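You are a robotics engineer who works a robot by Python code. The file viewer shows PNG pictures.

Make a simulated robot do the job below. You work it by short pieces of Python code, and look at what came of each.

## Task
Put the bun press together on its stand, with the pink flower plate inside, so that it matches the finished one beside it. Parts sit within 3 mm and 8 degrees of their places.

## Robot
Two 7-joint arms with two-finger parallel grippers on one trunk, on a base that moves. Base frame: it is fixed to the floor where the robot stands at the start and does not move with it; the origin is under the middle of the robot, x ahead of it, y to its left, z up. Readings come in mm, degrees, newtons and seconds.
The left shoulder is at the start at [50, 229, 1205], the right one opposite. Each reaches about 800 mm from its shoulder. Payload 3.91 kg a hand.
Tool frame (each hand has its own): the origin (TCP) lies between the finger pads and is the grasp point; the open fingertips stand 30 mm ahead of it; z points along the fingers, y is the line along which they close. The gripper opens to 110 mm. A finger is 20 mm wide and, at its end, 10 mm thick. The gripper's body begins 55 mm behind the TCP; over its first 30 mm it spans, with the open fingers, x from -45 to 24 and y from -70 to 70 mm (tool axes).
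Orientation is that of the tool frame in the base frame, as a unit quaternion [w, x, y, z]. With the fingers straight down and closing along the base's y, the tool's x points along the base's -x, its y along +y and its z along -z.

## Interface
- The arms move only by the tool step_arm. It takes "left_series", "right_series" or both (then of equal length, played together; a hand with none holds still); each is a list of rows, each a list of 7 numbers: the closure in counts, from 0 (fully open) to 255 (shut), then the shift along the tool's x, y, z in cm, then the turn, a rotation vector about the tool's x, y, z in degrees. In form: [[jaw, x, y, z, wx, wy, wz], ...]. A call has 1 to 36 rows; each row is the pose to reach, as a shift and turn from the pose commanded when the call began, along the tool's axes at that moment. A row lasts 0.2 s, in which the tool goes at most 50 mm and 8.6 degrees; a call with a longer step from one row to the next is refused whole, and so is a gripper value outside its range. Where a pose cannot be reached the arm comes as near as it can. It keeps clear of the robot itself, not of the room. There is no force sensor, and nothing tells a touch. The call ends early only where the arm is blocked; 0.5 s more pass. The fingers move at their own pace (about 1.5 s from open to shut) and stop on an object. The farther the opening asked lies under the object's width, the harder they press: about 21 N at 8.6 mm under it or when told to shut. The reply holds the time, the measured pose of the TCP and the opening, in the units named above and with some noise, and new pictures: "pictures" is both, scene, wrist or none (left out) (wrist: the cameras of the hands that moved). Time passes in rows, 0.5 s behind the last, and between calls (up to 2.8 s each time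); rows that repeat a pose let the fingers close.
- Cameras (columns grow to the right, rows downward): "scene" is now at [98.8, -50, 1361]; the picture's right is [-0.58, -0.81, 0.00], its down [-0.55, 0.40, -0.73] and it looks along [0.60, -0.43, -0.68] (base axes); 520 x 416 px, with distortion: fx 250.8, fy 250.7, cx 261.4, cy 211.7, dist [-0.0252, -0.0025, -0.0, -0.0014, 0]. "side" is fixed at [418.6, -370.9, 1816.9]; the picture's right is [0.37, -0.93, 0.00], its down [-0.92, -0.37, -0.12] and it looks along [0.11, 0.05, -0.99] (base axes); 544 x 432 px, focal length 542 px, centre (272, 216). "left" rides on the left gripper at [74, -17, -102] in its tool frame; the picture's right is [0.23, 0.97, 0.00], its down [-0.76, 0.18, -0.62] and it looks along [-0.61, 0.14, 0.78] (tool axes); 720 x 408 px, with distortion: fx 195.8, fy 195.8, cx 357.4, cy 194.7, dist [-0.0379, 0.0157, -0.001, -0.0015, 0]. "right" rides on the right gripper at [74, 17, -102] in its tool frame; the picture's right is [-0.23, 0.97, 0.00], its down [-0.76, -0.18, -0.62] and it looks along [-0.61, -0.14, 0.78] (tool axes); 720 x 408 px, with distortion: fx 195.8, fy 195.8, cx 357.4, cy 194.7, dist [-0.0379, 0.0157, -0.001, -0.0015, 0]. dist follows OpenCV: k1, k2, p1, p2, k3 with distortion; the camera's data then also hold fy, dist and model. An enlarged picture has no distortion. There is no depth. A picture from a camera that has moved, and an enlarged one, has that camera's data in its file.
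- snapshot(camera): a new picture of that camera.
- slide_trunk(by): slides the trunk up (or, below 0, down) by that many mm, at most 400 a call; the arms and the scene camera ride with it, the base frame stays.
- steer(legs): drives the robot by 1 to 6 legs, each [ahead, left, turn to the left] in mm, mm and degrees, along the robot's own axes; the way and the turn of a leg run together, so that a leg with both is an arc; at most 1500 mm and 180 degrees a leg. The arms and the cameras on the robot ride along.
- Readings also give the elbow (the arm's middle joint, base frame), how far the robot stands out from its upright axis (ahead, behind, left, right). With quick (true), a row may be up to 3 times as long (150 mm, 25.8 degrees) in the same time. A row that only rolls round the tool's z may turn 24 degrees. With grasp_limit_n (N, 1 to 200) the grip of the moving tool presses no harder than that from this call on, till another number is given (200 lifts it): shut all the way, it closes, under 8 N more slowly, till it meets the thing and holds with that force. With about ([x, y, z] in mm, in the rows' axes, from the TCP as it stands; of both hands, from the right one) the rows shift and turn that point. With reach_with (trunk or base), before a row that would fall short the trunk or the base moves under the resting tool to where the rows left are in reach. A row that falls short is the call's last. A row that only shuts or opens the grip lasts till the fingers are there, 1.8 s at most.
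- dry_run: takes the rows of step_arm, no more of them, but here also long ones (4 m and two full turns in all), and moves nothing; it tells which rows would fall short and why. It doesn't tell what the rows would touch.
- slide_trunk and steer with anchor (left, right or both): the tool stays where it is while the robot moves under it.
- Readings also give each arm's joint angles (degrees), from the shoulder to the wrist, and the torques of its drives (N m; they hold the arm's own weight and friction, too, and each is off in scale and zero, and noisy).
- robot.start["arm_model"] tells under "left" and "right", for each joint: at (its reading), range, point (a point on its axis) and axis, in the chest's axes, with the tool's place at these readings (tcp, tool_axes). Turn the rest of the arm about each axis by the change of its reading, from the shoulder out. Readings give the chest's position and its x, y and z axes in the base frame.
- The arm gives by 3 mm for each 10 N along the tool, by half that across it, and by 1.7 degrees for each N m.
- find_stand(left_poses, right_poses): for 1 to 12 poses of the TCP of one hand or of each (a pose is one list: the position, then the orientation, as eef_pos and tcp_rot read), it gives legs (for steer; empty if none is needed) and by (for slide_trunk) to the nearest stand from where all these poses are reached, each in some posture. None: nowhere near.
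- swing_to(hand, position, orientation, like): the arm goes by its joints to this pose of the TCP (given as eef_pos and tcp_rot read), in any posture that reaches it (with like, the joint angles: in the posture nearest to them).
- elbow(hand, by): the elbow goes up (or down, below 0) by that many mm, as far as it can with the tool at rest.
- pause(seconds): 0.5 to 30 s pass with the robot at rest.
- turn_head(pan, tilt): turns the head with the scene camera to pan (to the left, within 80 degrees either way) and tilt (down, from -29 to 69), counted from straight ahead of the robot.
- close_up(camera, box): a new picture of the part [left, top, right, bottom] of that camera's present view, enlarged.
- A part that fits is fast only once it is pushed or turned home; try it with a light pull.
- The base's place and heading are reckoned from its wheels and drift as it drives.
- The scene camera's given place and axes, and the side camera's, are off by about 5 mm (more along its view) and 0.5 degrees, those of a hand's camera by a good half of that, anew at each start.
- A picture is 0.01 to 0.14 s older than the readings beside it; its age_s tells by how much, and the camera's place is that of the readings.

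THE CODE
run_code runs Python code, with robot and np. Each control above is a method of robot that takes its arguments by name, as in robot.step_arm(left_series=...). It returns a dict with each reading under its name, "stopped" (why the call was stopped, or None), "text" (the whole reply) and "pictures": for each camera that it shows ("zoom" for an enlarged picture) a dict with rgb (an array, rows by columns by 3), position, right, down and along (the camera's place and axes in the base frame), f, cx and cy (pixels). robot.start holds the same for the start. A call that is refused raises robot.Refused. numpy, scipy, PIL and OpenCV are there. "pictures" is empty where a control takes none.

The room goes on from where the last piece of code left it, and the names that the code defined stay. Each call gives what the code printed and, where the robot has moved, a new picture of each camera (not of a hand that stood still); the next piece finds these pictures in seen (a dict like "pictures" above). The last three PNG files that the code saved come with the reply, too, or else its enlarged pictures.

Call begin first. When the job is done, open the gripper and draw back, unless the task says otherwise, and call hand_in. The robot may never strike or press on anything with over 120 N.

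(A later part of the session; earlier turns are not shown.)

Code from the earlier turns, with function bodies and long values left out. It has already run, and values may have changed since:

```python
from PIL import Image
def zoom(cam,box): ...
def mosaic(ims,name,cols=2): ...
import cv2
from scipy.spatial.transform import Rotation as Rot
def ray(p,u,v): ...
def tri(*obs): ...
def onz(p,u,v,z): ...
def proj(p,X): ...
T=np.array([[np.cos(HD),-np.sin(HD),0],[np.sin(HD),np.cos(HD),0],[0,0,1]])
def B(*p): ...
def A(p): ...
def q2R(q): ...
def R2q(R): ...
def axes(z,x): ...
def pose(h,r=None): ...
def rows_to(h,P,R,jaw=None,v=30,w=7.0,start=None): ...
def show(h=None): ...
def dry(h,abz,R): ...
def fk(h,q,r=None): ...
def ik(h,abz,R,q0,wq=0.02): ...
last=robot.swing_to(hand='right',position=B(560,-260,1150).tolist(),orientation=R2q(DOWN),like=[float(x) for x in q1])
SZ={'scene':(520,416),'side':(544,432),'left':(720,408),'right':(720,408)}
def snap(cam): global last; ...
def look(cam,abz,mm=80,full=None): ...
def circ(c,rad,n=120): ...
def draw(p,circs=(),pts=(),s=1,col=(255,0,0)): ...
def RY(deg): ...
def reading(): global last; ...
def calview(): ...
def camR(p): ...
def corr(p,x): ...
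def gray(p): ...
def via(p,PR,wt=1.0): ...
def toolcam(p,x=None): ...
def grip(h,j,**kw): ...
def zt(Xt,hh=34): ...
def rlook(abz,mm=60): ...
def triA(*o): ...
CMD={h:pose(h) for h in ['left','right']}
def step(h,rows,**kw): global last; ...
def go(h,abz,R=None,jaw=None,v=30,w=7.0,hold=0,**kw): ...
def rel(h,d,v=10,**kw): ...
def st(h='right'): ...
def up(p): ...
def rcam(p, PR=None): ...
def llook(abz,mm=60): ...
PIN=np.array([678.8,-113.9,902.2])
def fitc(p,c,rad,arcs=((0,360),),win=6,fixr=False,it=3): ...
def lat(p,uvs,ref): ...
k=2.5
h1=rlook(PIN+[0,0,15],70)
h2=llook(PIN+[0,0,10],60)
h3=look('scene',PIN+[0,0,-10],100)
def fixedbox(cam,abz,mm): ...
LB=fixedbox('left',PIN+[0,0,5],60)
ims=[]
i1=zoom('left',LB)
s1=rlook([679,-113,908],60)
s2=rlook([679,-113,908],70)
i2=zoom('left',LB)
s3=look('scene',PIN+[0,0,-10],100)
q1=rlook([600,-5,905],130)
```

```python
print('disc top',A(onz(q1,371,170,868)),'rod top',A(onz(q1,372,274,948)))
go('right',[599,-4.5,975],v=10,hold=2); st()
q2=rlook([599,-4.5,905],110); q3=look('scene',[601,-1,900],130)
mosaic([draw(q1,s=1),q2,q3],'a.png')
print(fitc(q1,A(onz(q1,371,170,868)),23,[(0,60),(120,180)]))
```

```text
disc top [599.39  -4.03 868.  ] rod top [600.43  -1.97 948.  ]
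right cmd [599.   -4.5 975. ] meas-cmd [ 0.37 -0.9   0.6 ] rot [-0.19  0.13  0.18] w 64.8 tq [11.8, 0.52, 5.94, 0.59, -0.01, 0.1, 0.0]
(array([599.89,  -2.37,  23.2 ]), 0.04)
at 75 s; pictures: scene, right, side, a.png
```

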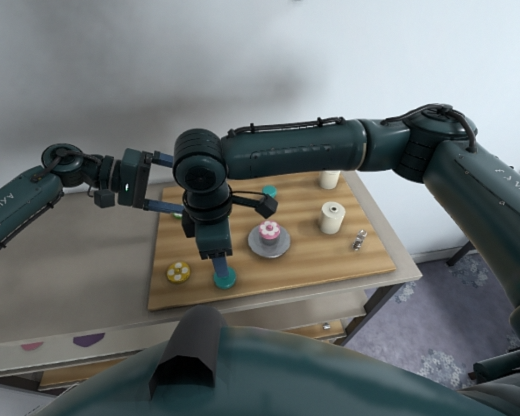

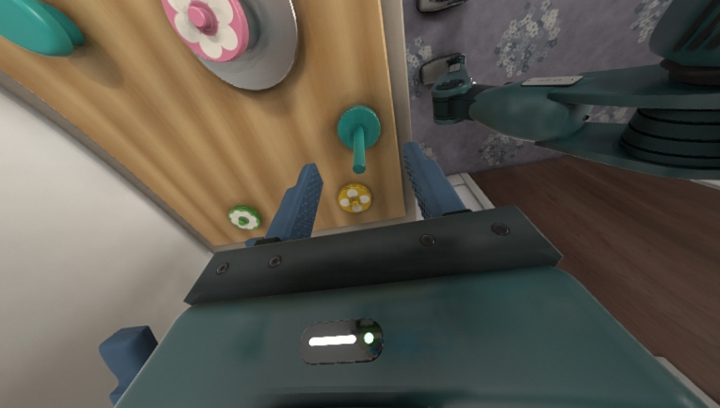

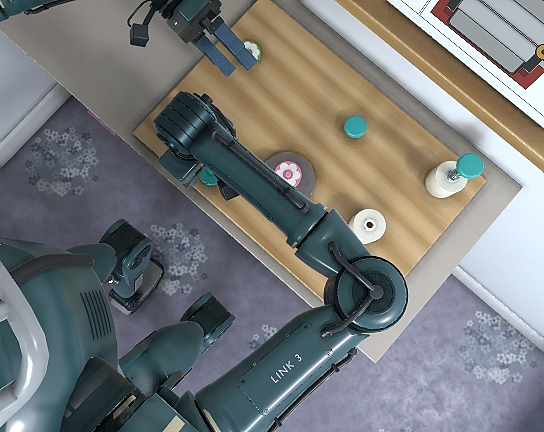

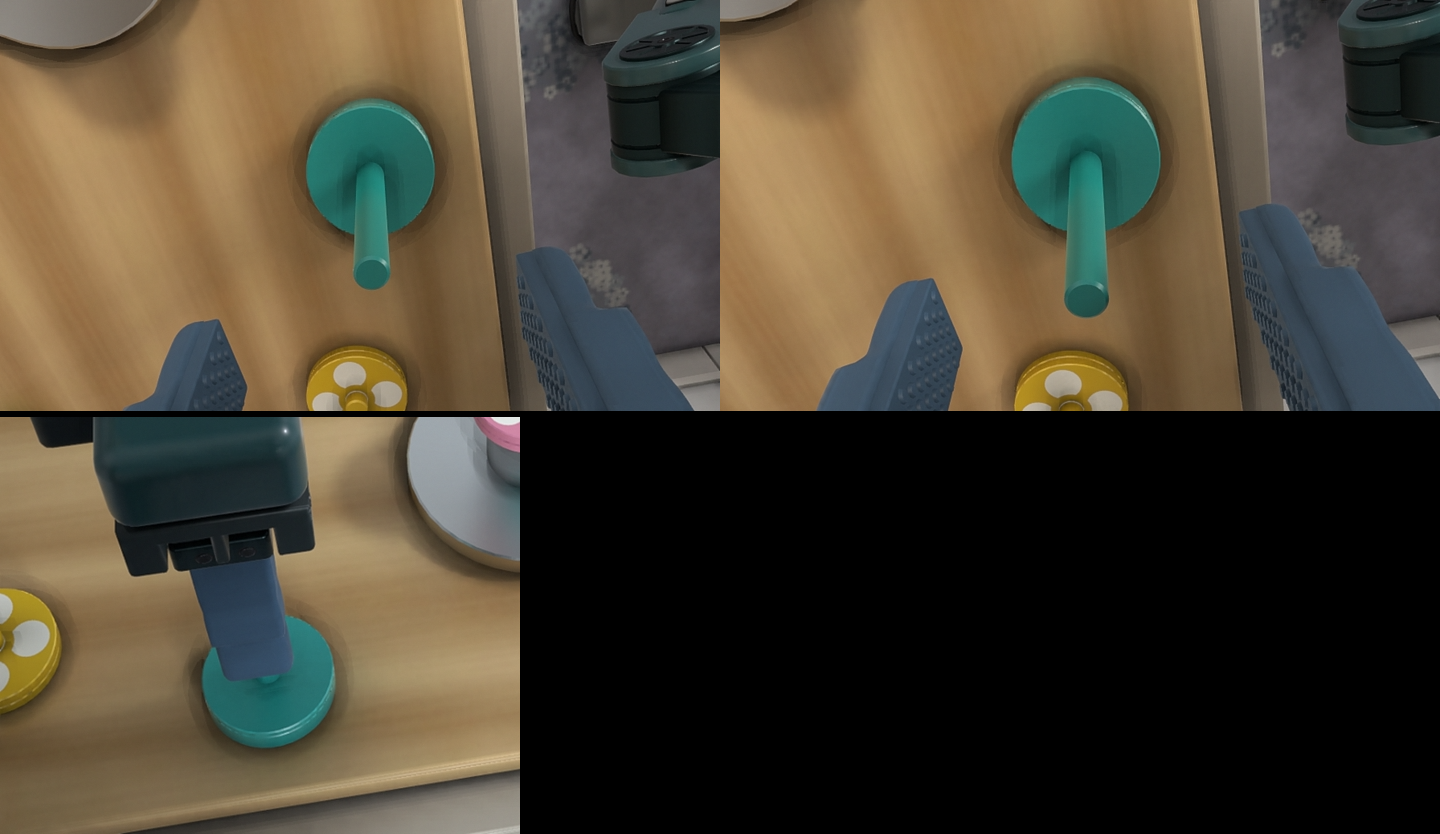

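```python
print('rod top',triA((q1,372,274),(q2,366.5,299.5)), A(onz(q2,366.5,299.5,948)),A(onz(q2,366.5,299.5,950)))
for z in [866,868]: print(z,fitc(q1,[600,-2.4,z],23,[(0,60),(120,180)]),fitc(q2,[600,-2.4,z],23,[(0,60),(120,180)]))
c=np.array([600,-2.6,0])
mosaic([draw(q2,[(c+[0,0,867],23),(c+[0,0,854],23),(c+[0,0,948],4.5)],s=2)],'a.png',1)
```

```text
rod top (array([600.88,  -0.42, 944.61]), [0.14, 0.14]) [600.59  -2.46 948.  ] [600.33  -3.64 950.  ]
866 (array([600.03,  -1.74,  23.38]), 0.04) (array([600.25,  -1.95,  23.35]), 0.23)
868 (array([599.91,  -2.35,  23.18]), 0.02) (array([600.1 ,  -2.65,  23.12]), 0.22)
at 75 s; pictures: a.png
```

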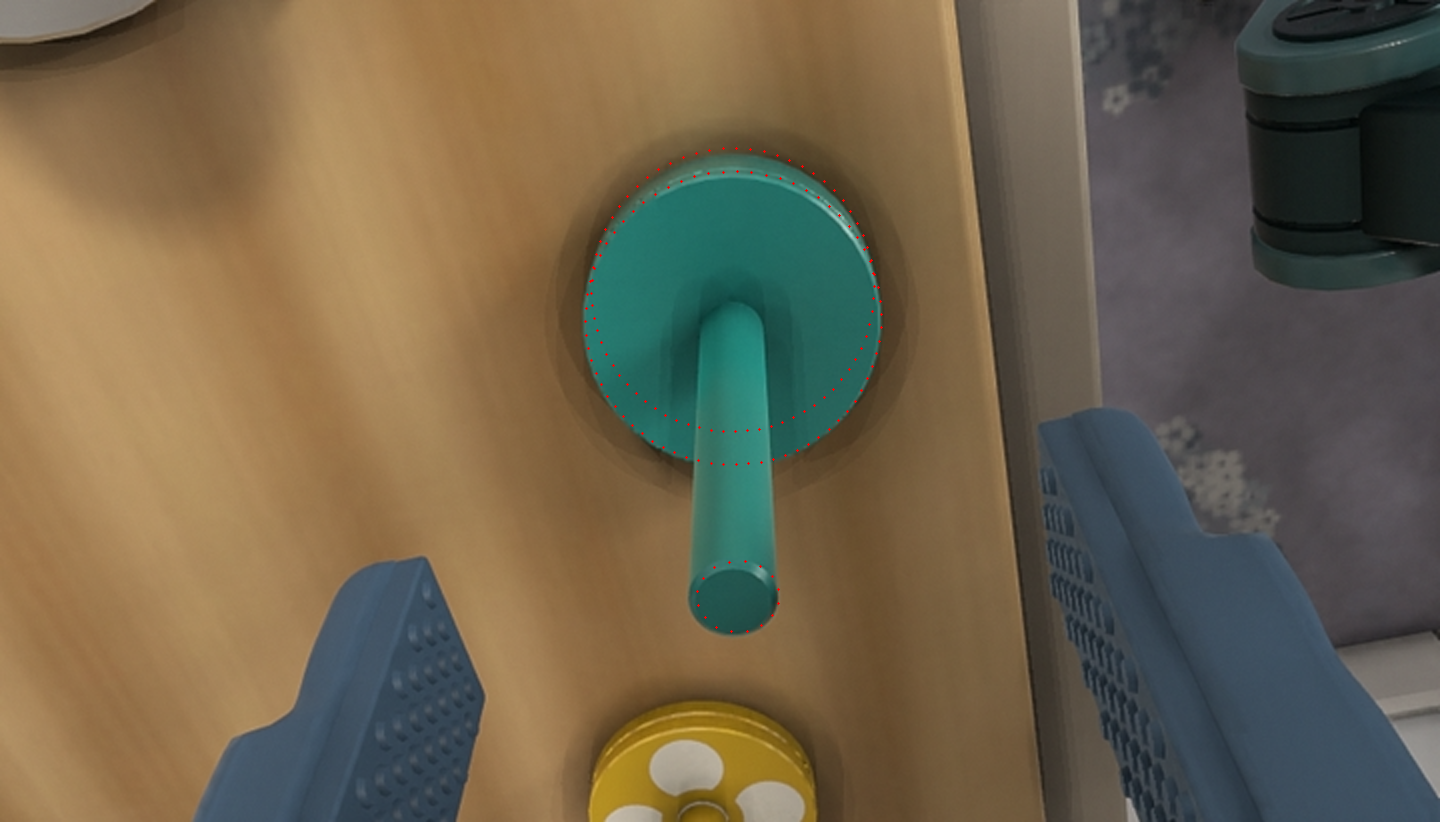

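```python
go('right',[600.3,-2.2,925],v=10,jaw=180,hold=2)
grip('right',255); reading(); st()
w1=rlook([600.3,-2.2,890],90)
rel('right',[0,0,15],v=5,hold=1)
w2=rlook([600.3,-2.2,905],90)
go('right',[600.3,-2.2,1015],v=15)
go('right',[678.8,-113.0,1015],v=20,hold=2); st()
w3=rlook([679,-113,945],90); w4=llook([679,-113,925],70); w5=look('scene',[681,-110,915],100)
mosaic([w1,w2,w3,w4,w5],'a.png')
print('plunger',fitc(w3,[679,-113,957],23,[(0,60),(120,180)]))
```

```text
right cmd [600.3  -2.2 925. ] meas-cmd [-0.12 -0.06  0.4 ] rot [-0.19  0.13  0.18] w 9.2 tq [11.99, -0.57, 5.81, 1.16, 0.01, 0.02, 0.06]
right cmd [ 678.8 -113.  1015. ] meas-cmd [ 1.27 -0.61  0.5 ] rot [-0.19  0.13  0.18] w 9.2 tq [13.57, -0.17, 5.96, 0.0, -0.05, -0.06, 0.08]
plunger (array([ 678.7 , -113.06,   23.12]), 0.35)
at 83 s; pictures: scene, right, side, a.png
```

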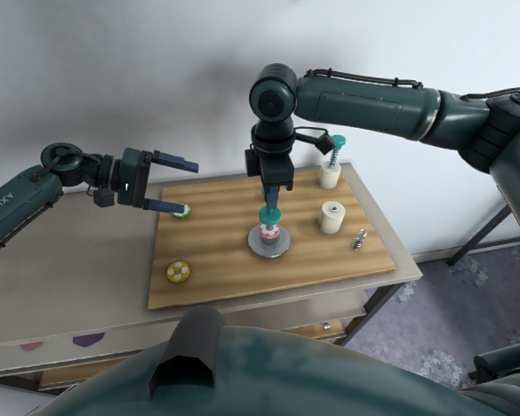

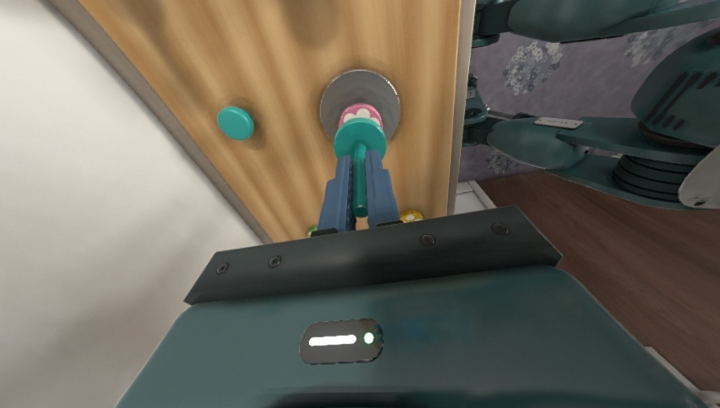

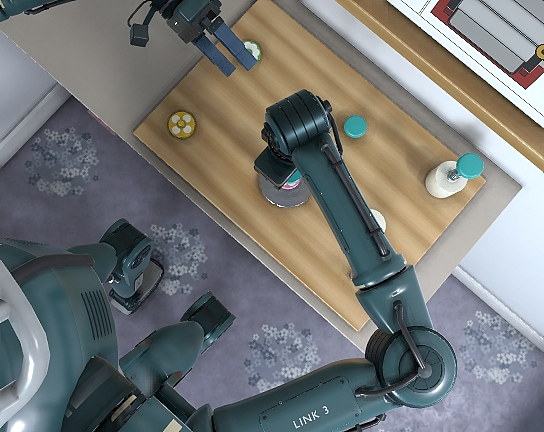

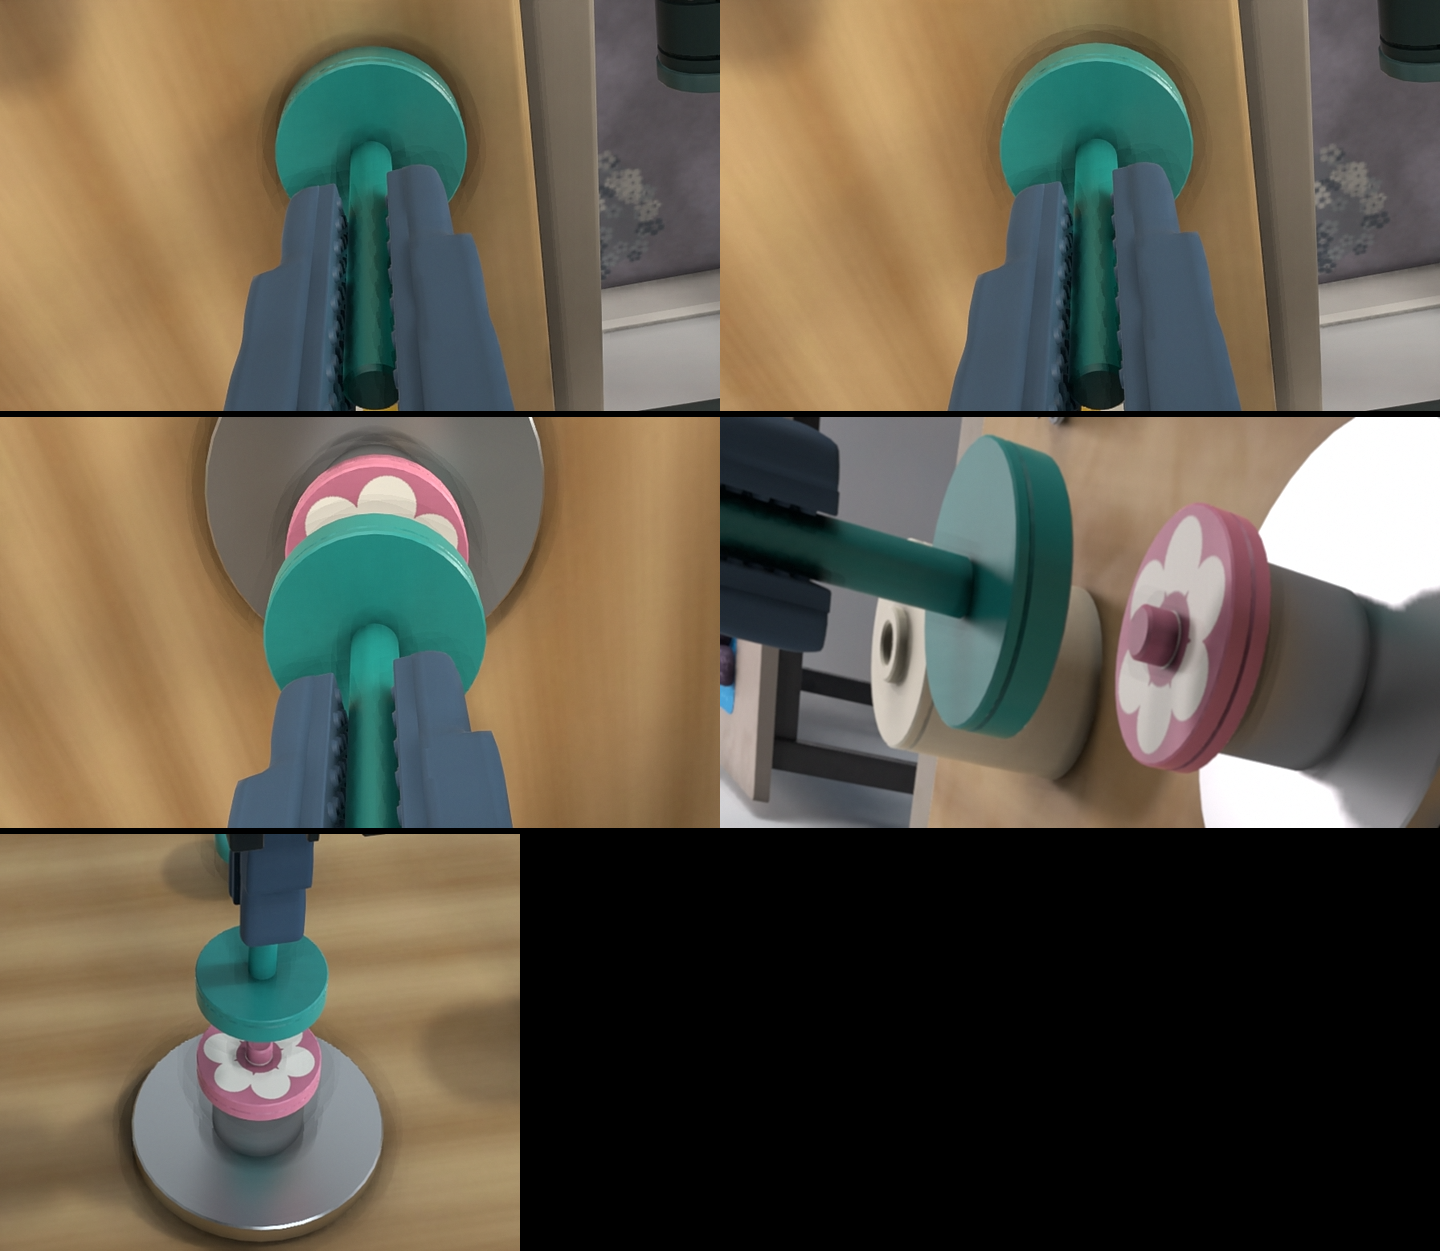

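```python
def azmap(p,ref,s=2):
    h,w=p['rgb'].shape[:2]
    uu,vv=np.meshgrid((np.arange(w*s)+0.5)/s,(np.arange(h*s)+0.5)/s)
    d=((uu-p['cx'])/p['f'])[...,None]*A(p['right'])+((vv-p['cy'])/p['f'])[...,None]*A(p['down'])+A(p['along'])
    o=A(p['position']); d0=np.array(ref[:2])-o[:2]; D=np.linalg.norm(d0); d0=d0/D
    f=d[...,0]*d0[0]+d[...,1]*d0[1]
    return D*(d0[0]*d[...,1]-d0[1]*d[...,0])/f, o[2]+D*d[...,2]/f, D
def rect(p,ref,half=35,zr=None,k=8):
    """picture remapped onto the upright plane through ref that faces the camera; k px per mm; axis in the middle"""
    o=A(p['position']); d0=np.array(ref[:2])-o[:2]; d0/=np.linalg.norm(d0); n=np.array([-d0[1],d0[0]])
    zr=zr or (ref[2]-35,ref[2]+35)
    ll,zz=np.meshgrid(half-(np.arange(int(2*half*k))+0.5)/k,zr[1]-(np.arange(int((zr[1]-zr[0])*k))+0.5)/k)
    X=np.stack([ref[0]+ll*n[0],ref[1]+ll*n[1],zz],-1)-o
    u=p['cx']+p['f']*(X@A(p['right']))/(X@A(p['along']))-0.5; v=p['cy']+p['f']*(X@A(p['down']))/(X@A(p['along']))-0.5
    return cv2.remap(p['rgb'],u.astype(np.float32),v.astype(np.float32),cv2.INTER_CUBIC),n
def cmask(im,col):
    hsv=cv2.cvtColor(im,cv2.COLOR_RGB2HSV); H_,S_,V_=[hsv[...,i].astype(int) for i in range(3)]
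    r_,g_,b_=[im[...,i].astype(int) for i in range(3)]
    if col=='teal': return (H_>70)&(H_<100)&(S_>90)&(V_>25)
    if col=='pink': return ((H_>155)|(H_<2))&(S_>60)&(V_>50)
def ext(im,col,half=35,k=8,rows=None):
    m=cmask(im,col).astype(np.uint8); m=cv2.morphologyEx(m,cv2.MORPH_OPEN,np.ones((3,3),np.uint8))
    if rows: m[:rows[0]]=0; m[rows[1]:]=0
    nl,lab,stt,_=cv2.connectedComponentsWithStats(m); m=lab==(1+np.argmax(stt[1:,4]))
    c=np.where(m.sum(0)>=8)[0]; L=half-c[0]/k; R_=half-(c[-1]+1)/k
    return round((L+R_)/2,2),round((L-R_)/2,2)
def grid(im,half=35,k=8,zr=None,marks=(0,)):
    im=im.copy()
    for m in marks:
        x=int(round((half-m)*k)); im[::4,x]=(255,0,0)
    if zr:
        for z in range(int(np.ceil(zr[0]/10)*10),int(zr[1]),10):
            y=int((zr[1]-z)*k); cv2.line(im,(0,y),(12,y),(255,255,0),1); cv2.putText(im,str(z),(14,y+4),0,0.4,(255,255,0),1)
    return im
AX=np.array([679.0,-113.0,915]); AXS=np.array([681.0,-110.1,915])
def check2(z=915,mm=70,half=35,marks=(0,23,-23),k=8):
    zr=(z-35,z+35)
    pL=llook([AX[0],AX[1],z],mm); pS=look('scene',[AXS[0],AXS[1],z],mm)
    iL,nL=rect(pL,AX,half,zr,k); iS,nS=rect(pS,AXS,half,zr,k)
    return iL,iS,zr
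go('right',[678.8,-113.0,991],v=6,hold=2); st()
iL,iS,zr=check2()
print('left  teal',ext(iL,'teal'),'pink',ext(iL,'pink')); print('scene teal',ext(iS,'teal'),'pink',ext(iS,'pink'))
mosaic([grid(i,zr=zr,marks=(0,23,-23)) for i in (iL,iS)],'a.png')
```

```text
right cmd [ 678.8 -113.   991. ] meas-cmd [-0.69  1.35  0.1 ] rot [-0.19  0.13  0.18] w 9.2 tq [13.21, 0.41, 6.24, 0.59, -0.03, 0.01, 0.07]
left  teal (np.float64(1.12), np.float64(23.0)) pink (np.float64(0.88), np.float64(23.38))
scene teal (np.float64(0.88), np.float64(23.25)) pink (np.float64(0.44), np.float64(23.31))
at 84 s; pictures: scene, right, side, a.png
```

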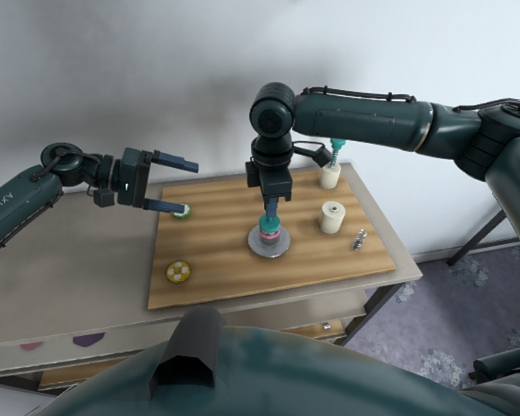

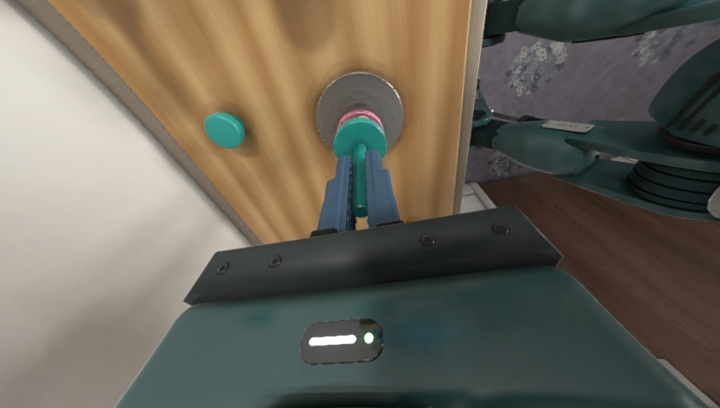

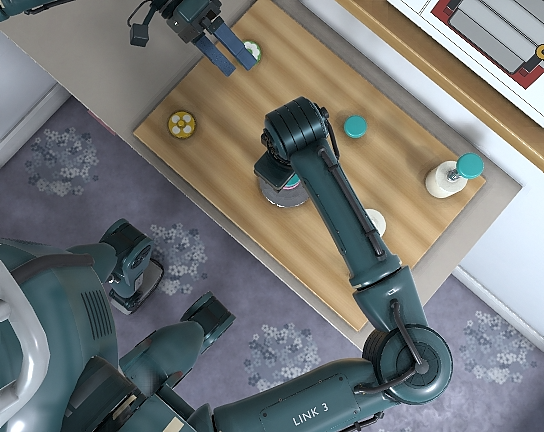

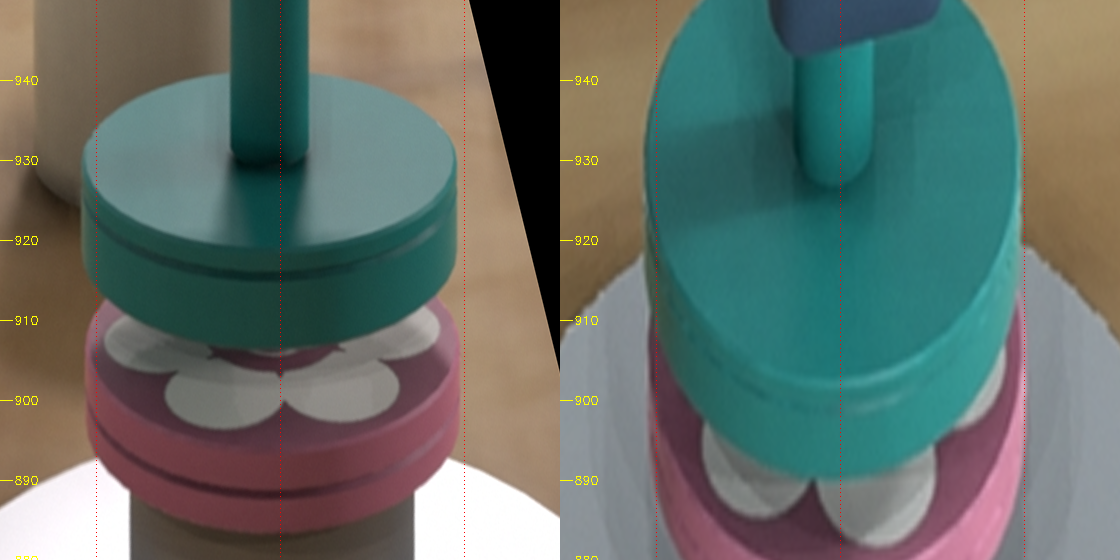

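```python
ims=[]
for z in [989,985,982,979.5]:
    go('right',[678.45,-113.3,z],v=1.5,hold=2); st()
    iL,iS,zr=check2(z=910)
    print('left  teal',ext(iL,'teal'),'pink',ext(iL,'pink'),'scene teal',ext(iS,'teal'),'pink',ext(iS,'pink'))
    ims.append(grid(iL,zr=zr))
mosaic(ims,'a.png')
```

```text
right cmd [ 678.45 -113.3   989.  ] meas-cmd [-0.56 -0.76 -0.2 ] rot [-0.19  0.13  0.18] w 9.2 tq [13.28, 0.68, 6.34, 0.33, 0.01, -0.01, -0.01]
left  teal (np.float64(0.88), np.float64(23.0)) pink (np.float64(0.88), np.float64(23.38)) scene teal (np.float64(-0.06), np.float64(23.31)) pink (np.float64(0.44), np.float64(23.31))
right cmd [ 678.45 -113.3   985.  ] meas-cmd [-0.46 -0.72 -0.2 ] rot [-0.19  0.13  0.18] w 9.2 tq [12.92, 0.51, 6.05, 0.68, -0.03, 0.01, 0.03]
left  teal (np.float64(0.12), np.float64(23.0)) pink (np.float64(0.56), np.float64(23.31)) scene teal (np.float64(-0.25), np.float64(23.38)) pink (np.float64(0.06), np.float64(23.31))
right cmd [ 678.45 -113.3   982.  ] meas-cmd [ 0.48 -0.08  0.2 ] rot [-0.19  0.13  0.18] w 9.2 tq [12.91, -0.03, 6.09, 0.45, 0.0, 0.01, 0.03]
left  teal (np.float64(0.12), np.float64(23.0)) pink (np.float64(0.44), np.float64(23.31)) scene teal (np.float64(-0.38), np.float64(23.38)) pink (np.float64(-0.06), np.float64(23.31))
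right cmd [ 678.45 -113.3   979.5 ] meas-cmd [-0.36 -1.32  0.3 ] rot [-0.19  0.13  0.18] w 9.2 tq [12.84, 0.22, 6.15, 0.91, -0.01, -0.02, 0.09]
left  teal (np.float64(0.19), np.float64(22.94)) pink (np.float64(0.25), np.float64(23.25)) scene teal (np.float64(-0.25), np.float64(23.38)) pink (np.float64(-0.19), np.float64(23.31))
at 88 s; pictures: scene, right, side, a.png
```

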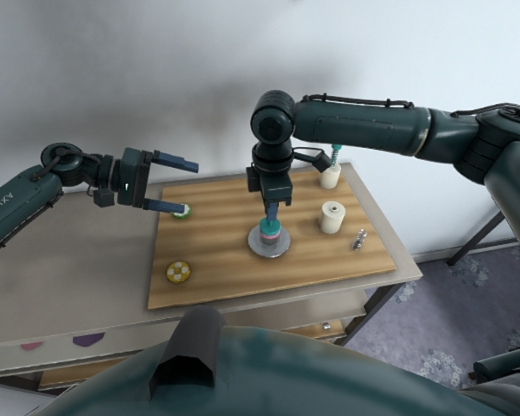

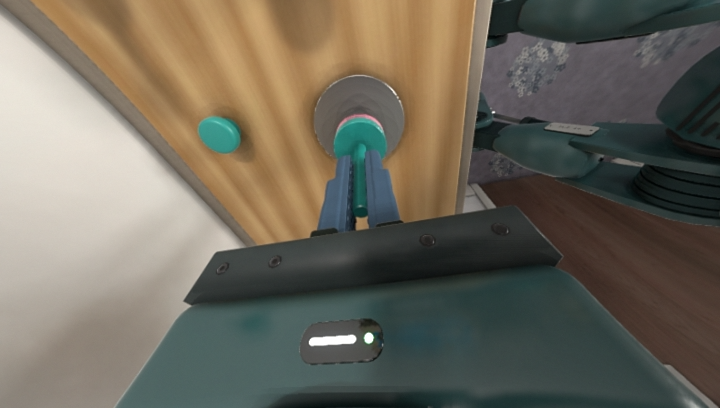

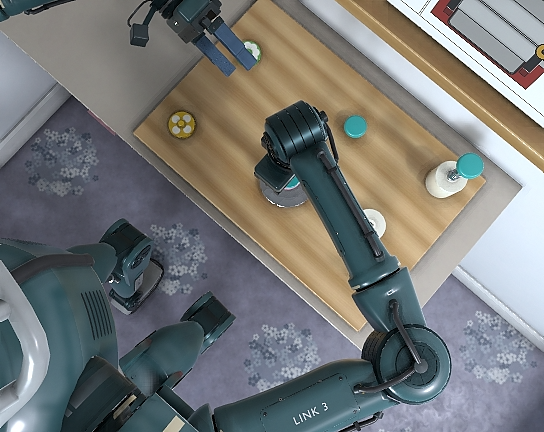

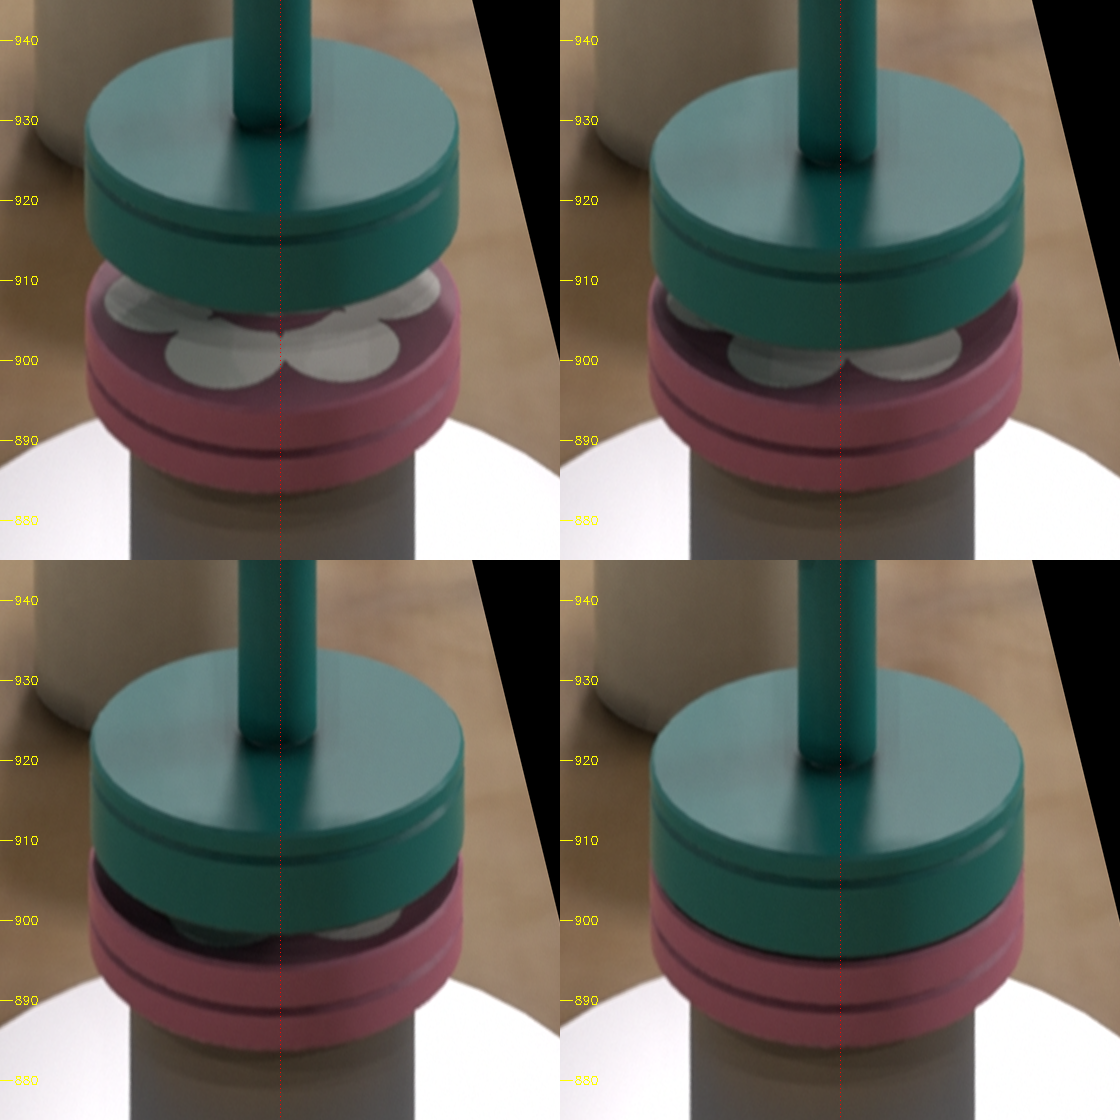

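```python
ims=[]
for z in [977.5,975,979.5,982.5]:
    go('right',[678.6,-113.15,z],v=1.0,hold=3); st()
    iL,iS,zr=check2(z=910)
    print('left  teal',ext(iL,'teal'),'pink',ext(iL,'pink'),'scene teal',ext(iS,'teal'),'pink',ext(iS,'pink'))
    ims.append(grid(iL,zr=zr))
mosaic(ims,'a.png')
```

```text
right cmd [ 678.6  -113.15  977.5 ] meas-cmd [-0.54 -1.38  2.  ] rot [-0.16 -0.03  0.18] w 9.2 tq [12.09, 0.12, 5.25, 0.43, 0.03, 0.02, 0.02]
left  teal (np.float64(0.12), np.float64(23.0)) pink (np.float64(0.25), np.float64(23.25)) scene teal (np.float64(-0.19), np.float64(23.44)) pink (np.float64(-0.12), np.float64(23.25))
right cmd [ 678.6  -113.15  975.  ] meas-cmd [-0.13 -1.02  4.5 ] rot [-0.35  0.11  0.18] w 9.2 tq [10.25, -0.11, 3.91, -0.03, -0.32, 0.72, 0.0]
left  teal (np.float64(0.75), np.float64(22.88)) pink (np.float64(0.88), np.float64(23.12)) scene teal (np.float64(-0.06), np.float64(23.44)) pink (np.float64(-0.06), np.float64(23.31))
right cmd [ 678.6  -113.15  979.5 ] meas-cmd [-0.32 -1.09  0.  ] rot [-0.25  0.04  0.18] w 9.2 tq [12.79, -0.16, 5.88, 0.62, 0.03, -0.03, 0.02]
left  teal (np.float64(0.25), np.float64(22.88)) pink (np.float64(0.44), np.float64(23.19)) scene teal (np.float64(0.19), np.float64(23.44)) pink (np.float64(0.25), np.float64(23.25))
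right cmd [ 678.6  -113.15  982.5 ] meas-cmd [ 0.37 -0.95  1.1 ] rot [-0.25  0.04  0.18] w 9.2 tq [13.03, 0.59, 6.35, 0.28, 0.03, 0.01, 0.05]
left  teal (np.float64(0.5), np.float64(23.0)) pink (np.float64(0.62), np.float64(23.25)) scene teal (np.float64(0.25), np.float64(23.38)) pink (np.float64(0.25), np.float64(23.25))
at 93 s; pictures: scene, right, side, a.png
```

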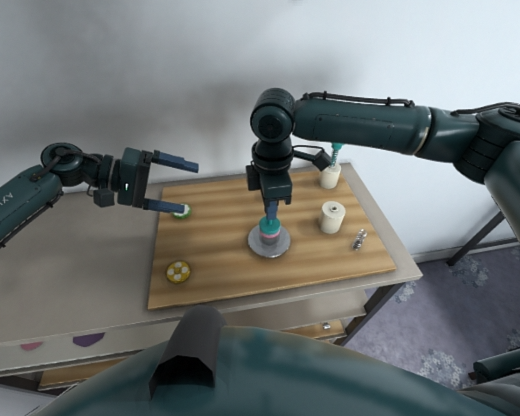

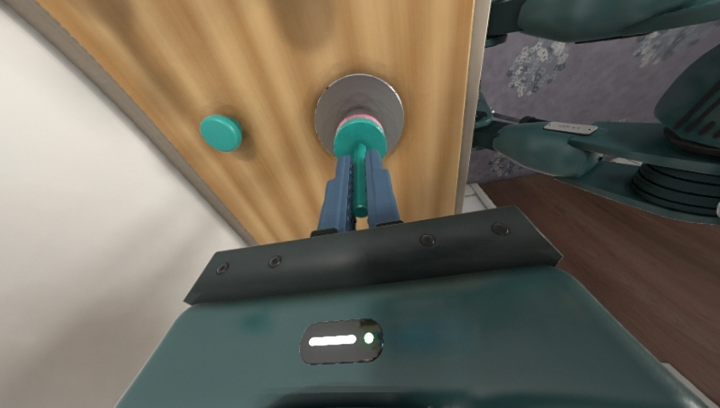

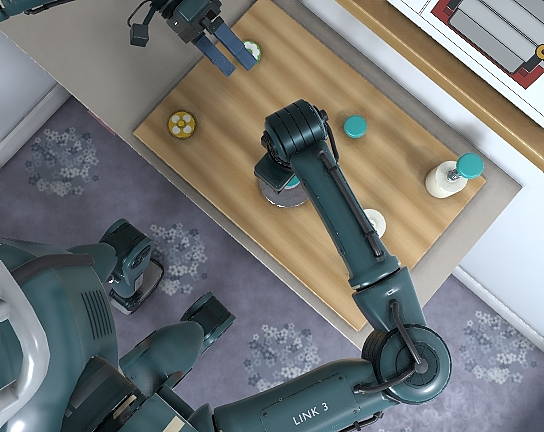

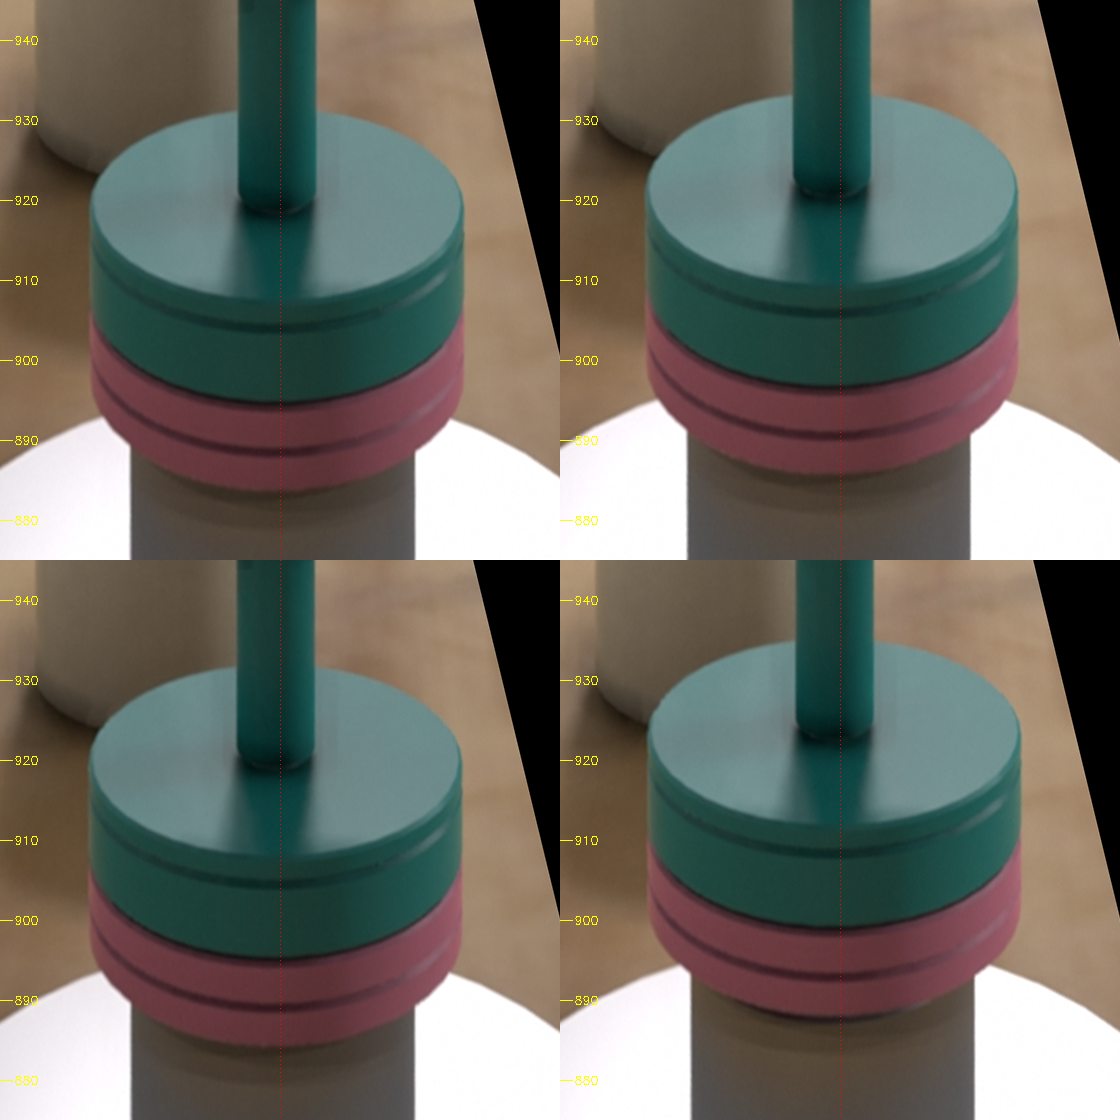

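```python
go('right',[678.7,-113.1,978.8],v=1.0,hold=3); st()
step('right',[[235,0,0,0,0,0,0]]); grip('right',150); reading()
iL,iS,zr=check2(z=910)
print('left  teal',ext(iL,'teal'),'pink',ext(iL,'pink'),'scene teal',ext(iS,'teal'),'pink',ext(iS,'pink'))
go('right',[678.7,-113.1,1065],v=12,hold=1)
t1=rlook([679,-113,970],100)
go('right',[690,-200,1065],v=20)
go('right',[703,-250,990],v=15,jaw=60,hold=2); st()
v1=rlook([703,-272,905],90)
v3=rlook([628,-312,890],90)
mosaic([grid(iL,zr=zr),grid(iS,zr=zr)],'b.png')
mosaic([t1,v1,v3],'a.png')
```

```text
right cmd [ 678.7 -113.1  978.8] meas-cmd [ 1.05 -0.2   0.3 ] rot [-0.25  0.04  0.18] w 9.2 tq [13.12, 0.23, 5.9, 0.26, 0.03, 0.0, 0.04]
left  teal (np.float64(1.19), np.float64(22.94)) pink (np.float64(1.25), np.float64(23.12)) scene teal (np.float64(0.06), np.float64(23.31)) pink (np.float64(0.12), np.float64(23.25))
right cmd [ 703. -250.  990.] meas-cmd [-0.54 -1.99  0.8 ] rot [-0.25  0.04  0.34] w 84.0 tq [12.25, 0.93, 6.1, 0.78, -0.08, 0.01, 0.08]
at 102 s; pictures: scene, right, side, b.png, a.png
```

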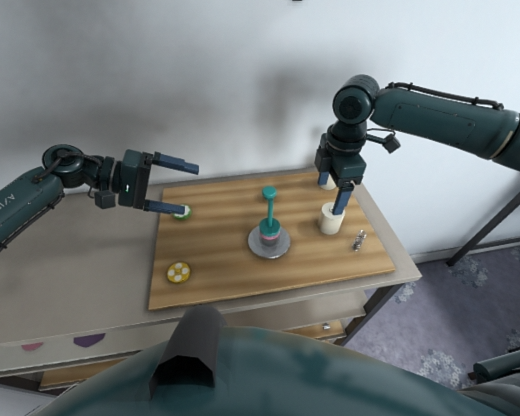

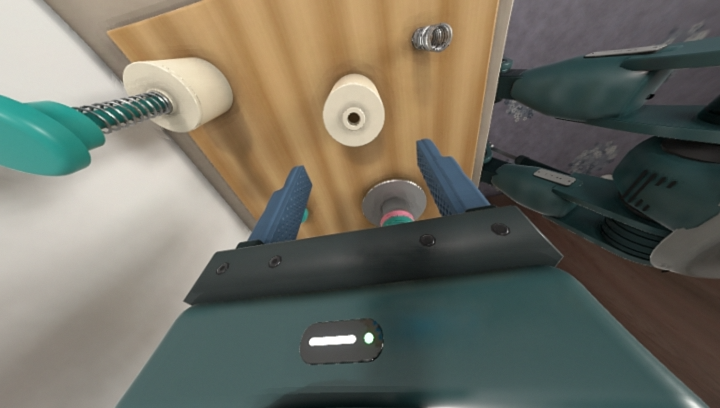

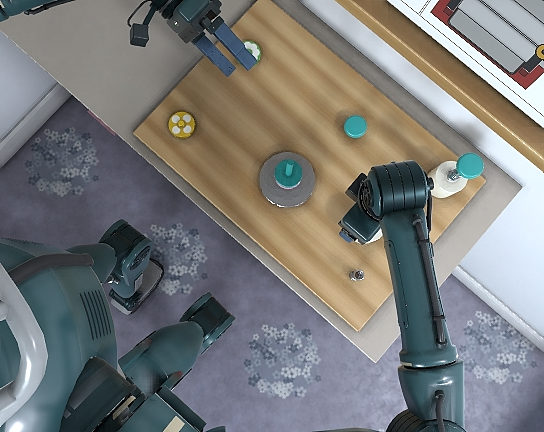

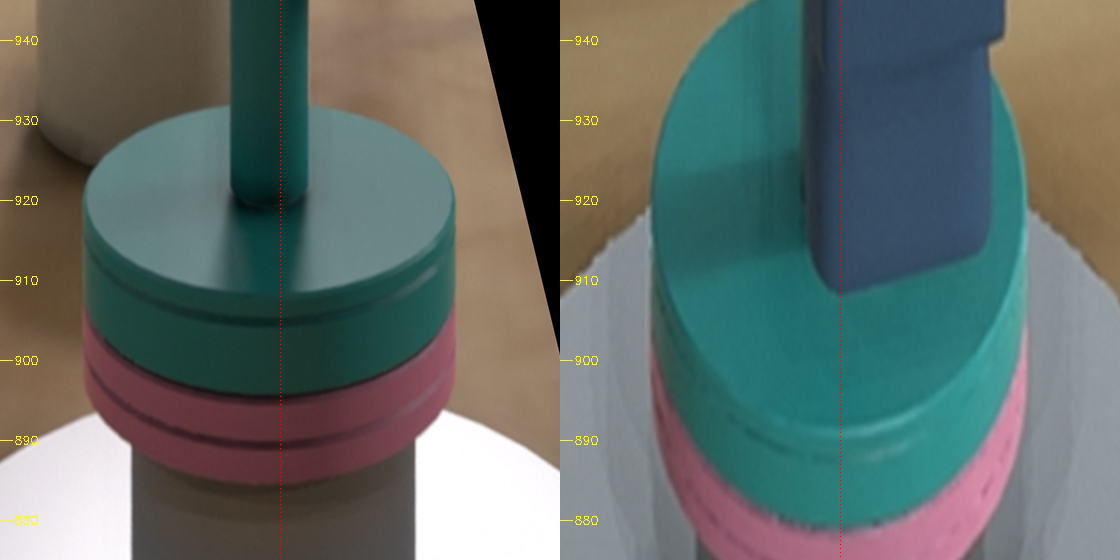

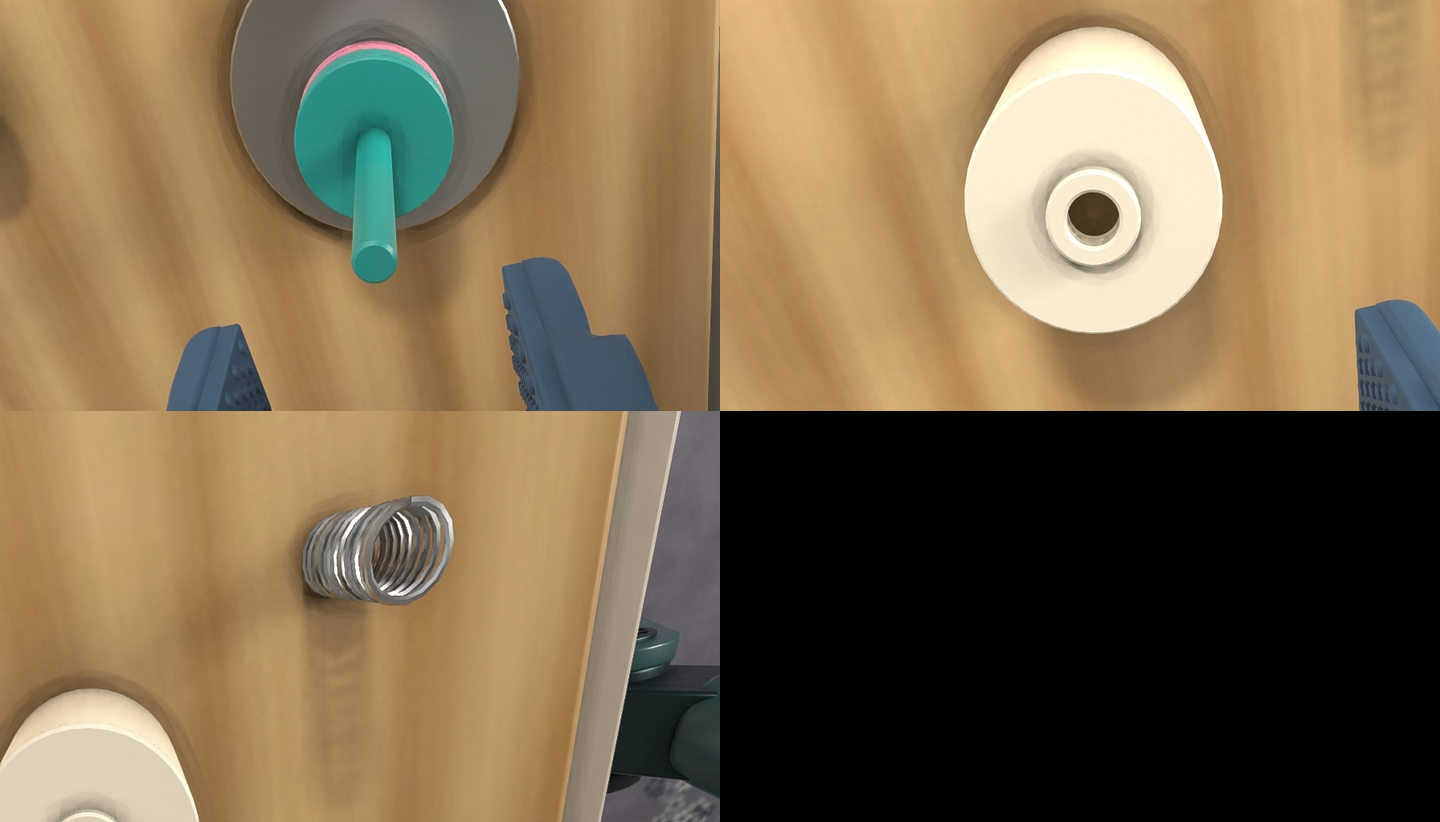

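```python
print('sleeve top',fitc(v1,A(onz(v1,374,200,913.5)),27,[(0,180)]),'hole',A(onz(v1,373.5,218,918)))
print('rod top',A(onz(t1,374.5,262,1002.3)),'disc',fitc(t1,[679,-113,920],23,[(0,60),(120,180)]))
def TILT(th,yaw=0,top=True):
    t=np.radians(th); z=np.array([0,np.sin(t),-np.cos(t)]); x=np.array([0,np.cos(t),np.sin(t)])*(1 if top else -1)
    return Rot.from_euler('z',yaw,degrees=True).as_matrix()@axes(z,x)
q=np.array(last['right_joint angles']); print(q)
for top,yaw in [(True,0),(True,-20),(False,0)]:
    R=TILT(40,yaw,top); zt_=T.T@R[:,2]
    for G in [[703,-272,899],[703,-272,1060],[679,-113,1060],[679,-113,911]]:
        for dq in ([170,-170] if top else [0]):
            qq=q.copy(); qq[6]+=dq
            print(top,yaw,G,*ik('right',np.array(G)-20*zt_,R,qq))
```

```text
sleeve top (array([ 703.76, -272.31,   27.48]), 0.8) hole [ 703.59 -271.61  918.  ]
rod top [ 679.41 -113.76 1002.3 ] disc (array([ 679.11, -113.41,   23.41]), 0.24)
[ 82.5  49.7 -84.9  99.9  85.  -90.4 -39.7]
True 0 [703, -272, 899] [ 58.79  61.02 -72.92  85.51 116.11 -65.7  101.24] 0.012971621226883874 [ 427.7  -509.03 1124.95]
True 0 [703, -272, 899] [ 106.44   51.33 -145.     85.52  -18.33   46.64 -104.51] 0.03618830315369435 [ 480.64 -481.59 1248.13]
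True 0 [703, -272, 1060] [ 76.56  65.   -69.54  92.11 120.43 -80.31 115.76] 0.007859338951890945 [ 427.56 -520.14 1178.84]
True 0 [703, -272, 1060] [ 133.12   63.79 -145.    126.2    66.07  -26.76 -170.  ] 130.5022232043454 [ 400.56 -520.41 1295.11]
True 0 [679, -113, 1060] [ 76.52  50.52 -70.06 105.94 108.25 -69.05 141.69] 0.004677677379671509 [ 488.99 -473.95 1163.72]
True 0 [679, -113, 1060] [ 133.88   39.78 -145.    125.69   79.99  -10.42 -170.  ] 72.38128707359695 [ 469.64 -436.36 1364.86]
True 0 [679, -113, 911] [ 61.04  48.74 -76.3  100.42  99.49 -55.83 130.32] 0.007192713947985409 [ 475.5  -466.97 1104.54]
True 0 [679, -113, 911] [ 109.11   36.82 -145.    113.     63.56   -2.79 -170.  ] 47.23899754566838 [ 527.53 -422.96 1274.5 ]
True -20 [703, -272, 899] [ 60.    68.39 -79.03  97.7  110.64 -47.11 123.14] 0.01311051353950516 [ 398.63 -528.32 1143.53]
True -20 [703, -272, 899] [ 107.13   62.11 -145.    111.72   57.52   -8.02 -170.  ] 56.62026192846637 [ 434.98 -515.71 1236.52]
True -20 [703, -272, 1060] [ 78.69  72.65 -73.85 104.24 114.24 -65.18 136.95] 0.007945850301704435 [ 391.8  -537.57 1190.17]
True -20 [703, -272, 1060] [ 137.16   66.85 -145.    125.53   78.14  -32.37 -170.  ] 83.77156035255094 [ 384.06 -527.99 1292.4 ]
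True -20 [679, -113, 1060] [ 77.19  54.78 -71.86 116.9   93.36 -60.59 169.97] 0.010892649810091437 [ 472.6  -489.04 1169.4 ]
True -20 [679, -113, 1060] [ 121.66   50.29 -125.06  124.05   89.92  -31.37 -170.  ] 29.1125149777074 [ 466.94 -474.83 1307.24]
True -20 [679, -113, 911] [ 59.32  52.86 -77.9  111.17  79.35 -45.93 162.97] 0.014993711451849263 [ 458.21 -482.18 1106.6 ]
True -20 [679, -113, 911] [ 110.73   37.57 -145.    113.22   78.79   -5.35 -170.  ] 8.045703999890492 [ 523.36 -426.29 1280.61]
False 0 [703, -272, 899] [ 58.08  60.89 -71.89  85.49 115.64 -66.05 -78.58] 0.014695285165981382 [ 427.27 -508.72 1123.19]
False 0 [703, -272, 1060] [ 75.76  64.85 -68.44  92.09 120.04 -80.65 -64.05] 0.009212872122502328 [ 427.82 -519.81 1177.  ]
False 0 [679, -113, 1060] [ 75.82  50.34 -69.15 105.91 107.84 -69.52 -38.15] 0.0049796651673259225 [ 489.13 -473.36 1161.35]
False 0 [679, -113, 911] [ 60.66  48.67 -75.78 100.4   99.24 -56.11 -49.63] 0.008346654189144726 [ 475.13 -466.71 1103.27]
at 102 s; pictures: none, as the robot has not moved
```

```python
RT=TILT(40); ZT=T.T@RT[:,2]; XT=T.T@RT[:,0]
go('right',[680,-250,1090],v=20,jaw=80)
go('right',[680,-250,1090],RY(0),w=12 if False else 7)
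go('right',[680,-250,1090],RY(-90))
show('right')
G=np.array([703.7,-271.8,899.])
go('right',G-20*ZT+[0,0,130],RT,v=20)
go('right',G-20*ZT+[0,0,55],RT,v=12,hold=2); st(); show('right')
v2=rlook([703.7,-271.8,914],70); v4=look('scene',[705,-268,915],140)
print('sleeve top',fitc(v2,[703.7,-271.8,913.3],27.3))
mosaic([draw(v2,[([703.7,-271.8,913.3],27.3),([703.7,-271.8,918],5.5)]),v4],'a.png')
```

```text
right abz [ 679.47 -249.87 1090.2 ] z [0.001, -0.006, -1.0] x [0.004, 1.0, -0.006] w 75.8 J [94.7, 51.4, -82.6, 104.2, 95.5, -100.3, 144.1] tq [11.04, -0.51, 5.96, -0.6, 0.0, 0.0, 0.05] elb [ 490.29 -476.32 1225.6 ]
right cmd [ 703.7  -284.66  969.32] meas-cmd [-0.67 -0.4   1.28] rot [ 0.13 -0.22 -0.02] w 75.8 tq [10.06, 3.76, 6.44, 1.19, 0.48, 0.21, 0.08]
right abz [ 703.03 -285.06  970.6 ] z [0.003, 0.645, -0.765] x [-0.002, 0.765, 0.645] w 75.8 J [68.4, 64.3, -77.9, 89.9, 119.4, -67.6, 105.3] tq [10.06, 3.76, 6.44, 1.19, 0.48, 0.21, 0.08] elb [ 424.08 -517.2  1160.7 ]
sleeve top (array([ 703.98, -273.11,   27.24]), 0.22)
at 114 s; pictures: scene, right, side, a.png
```

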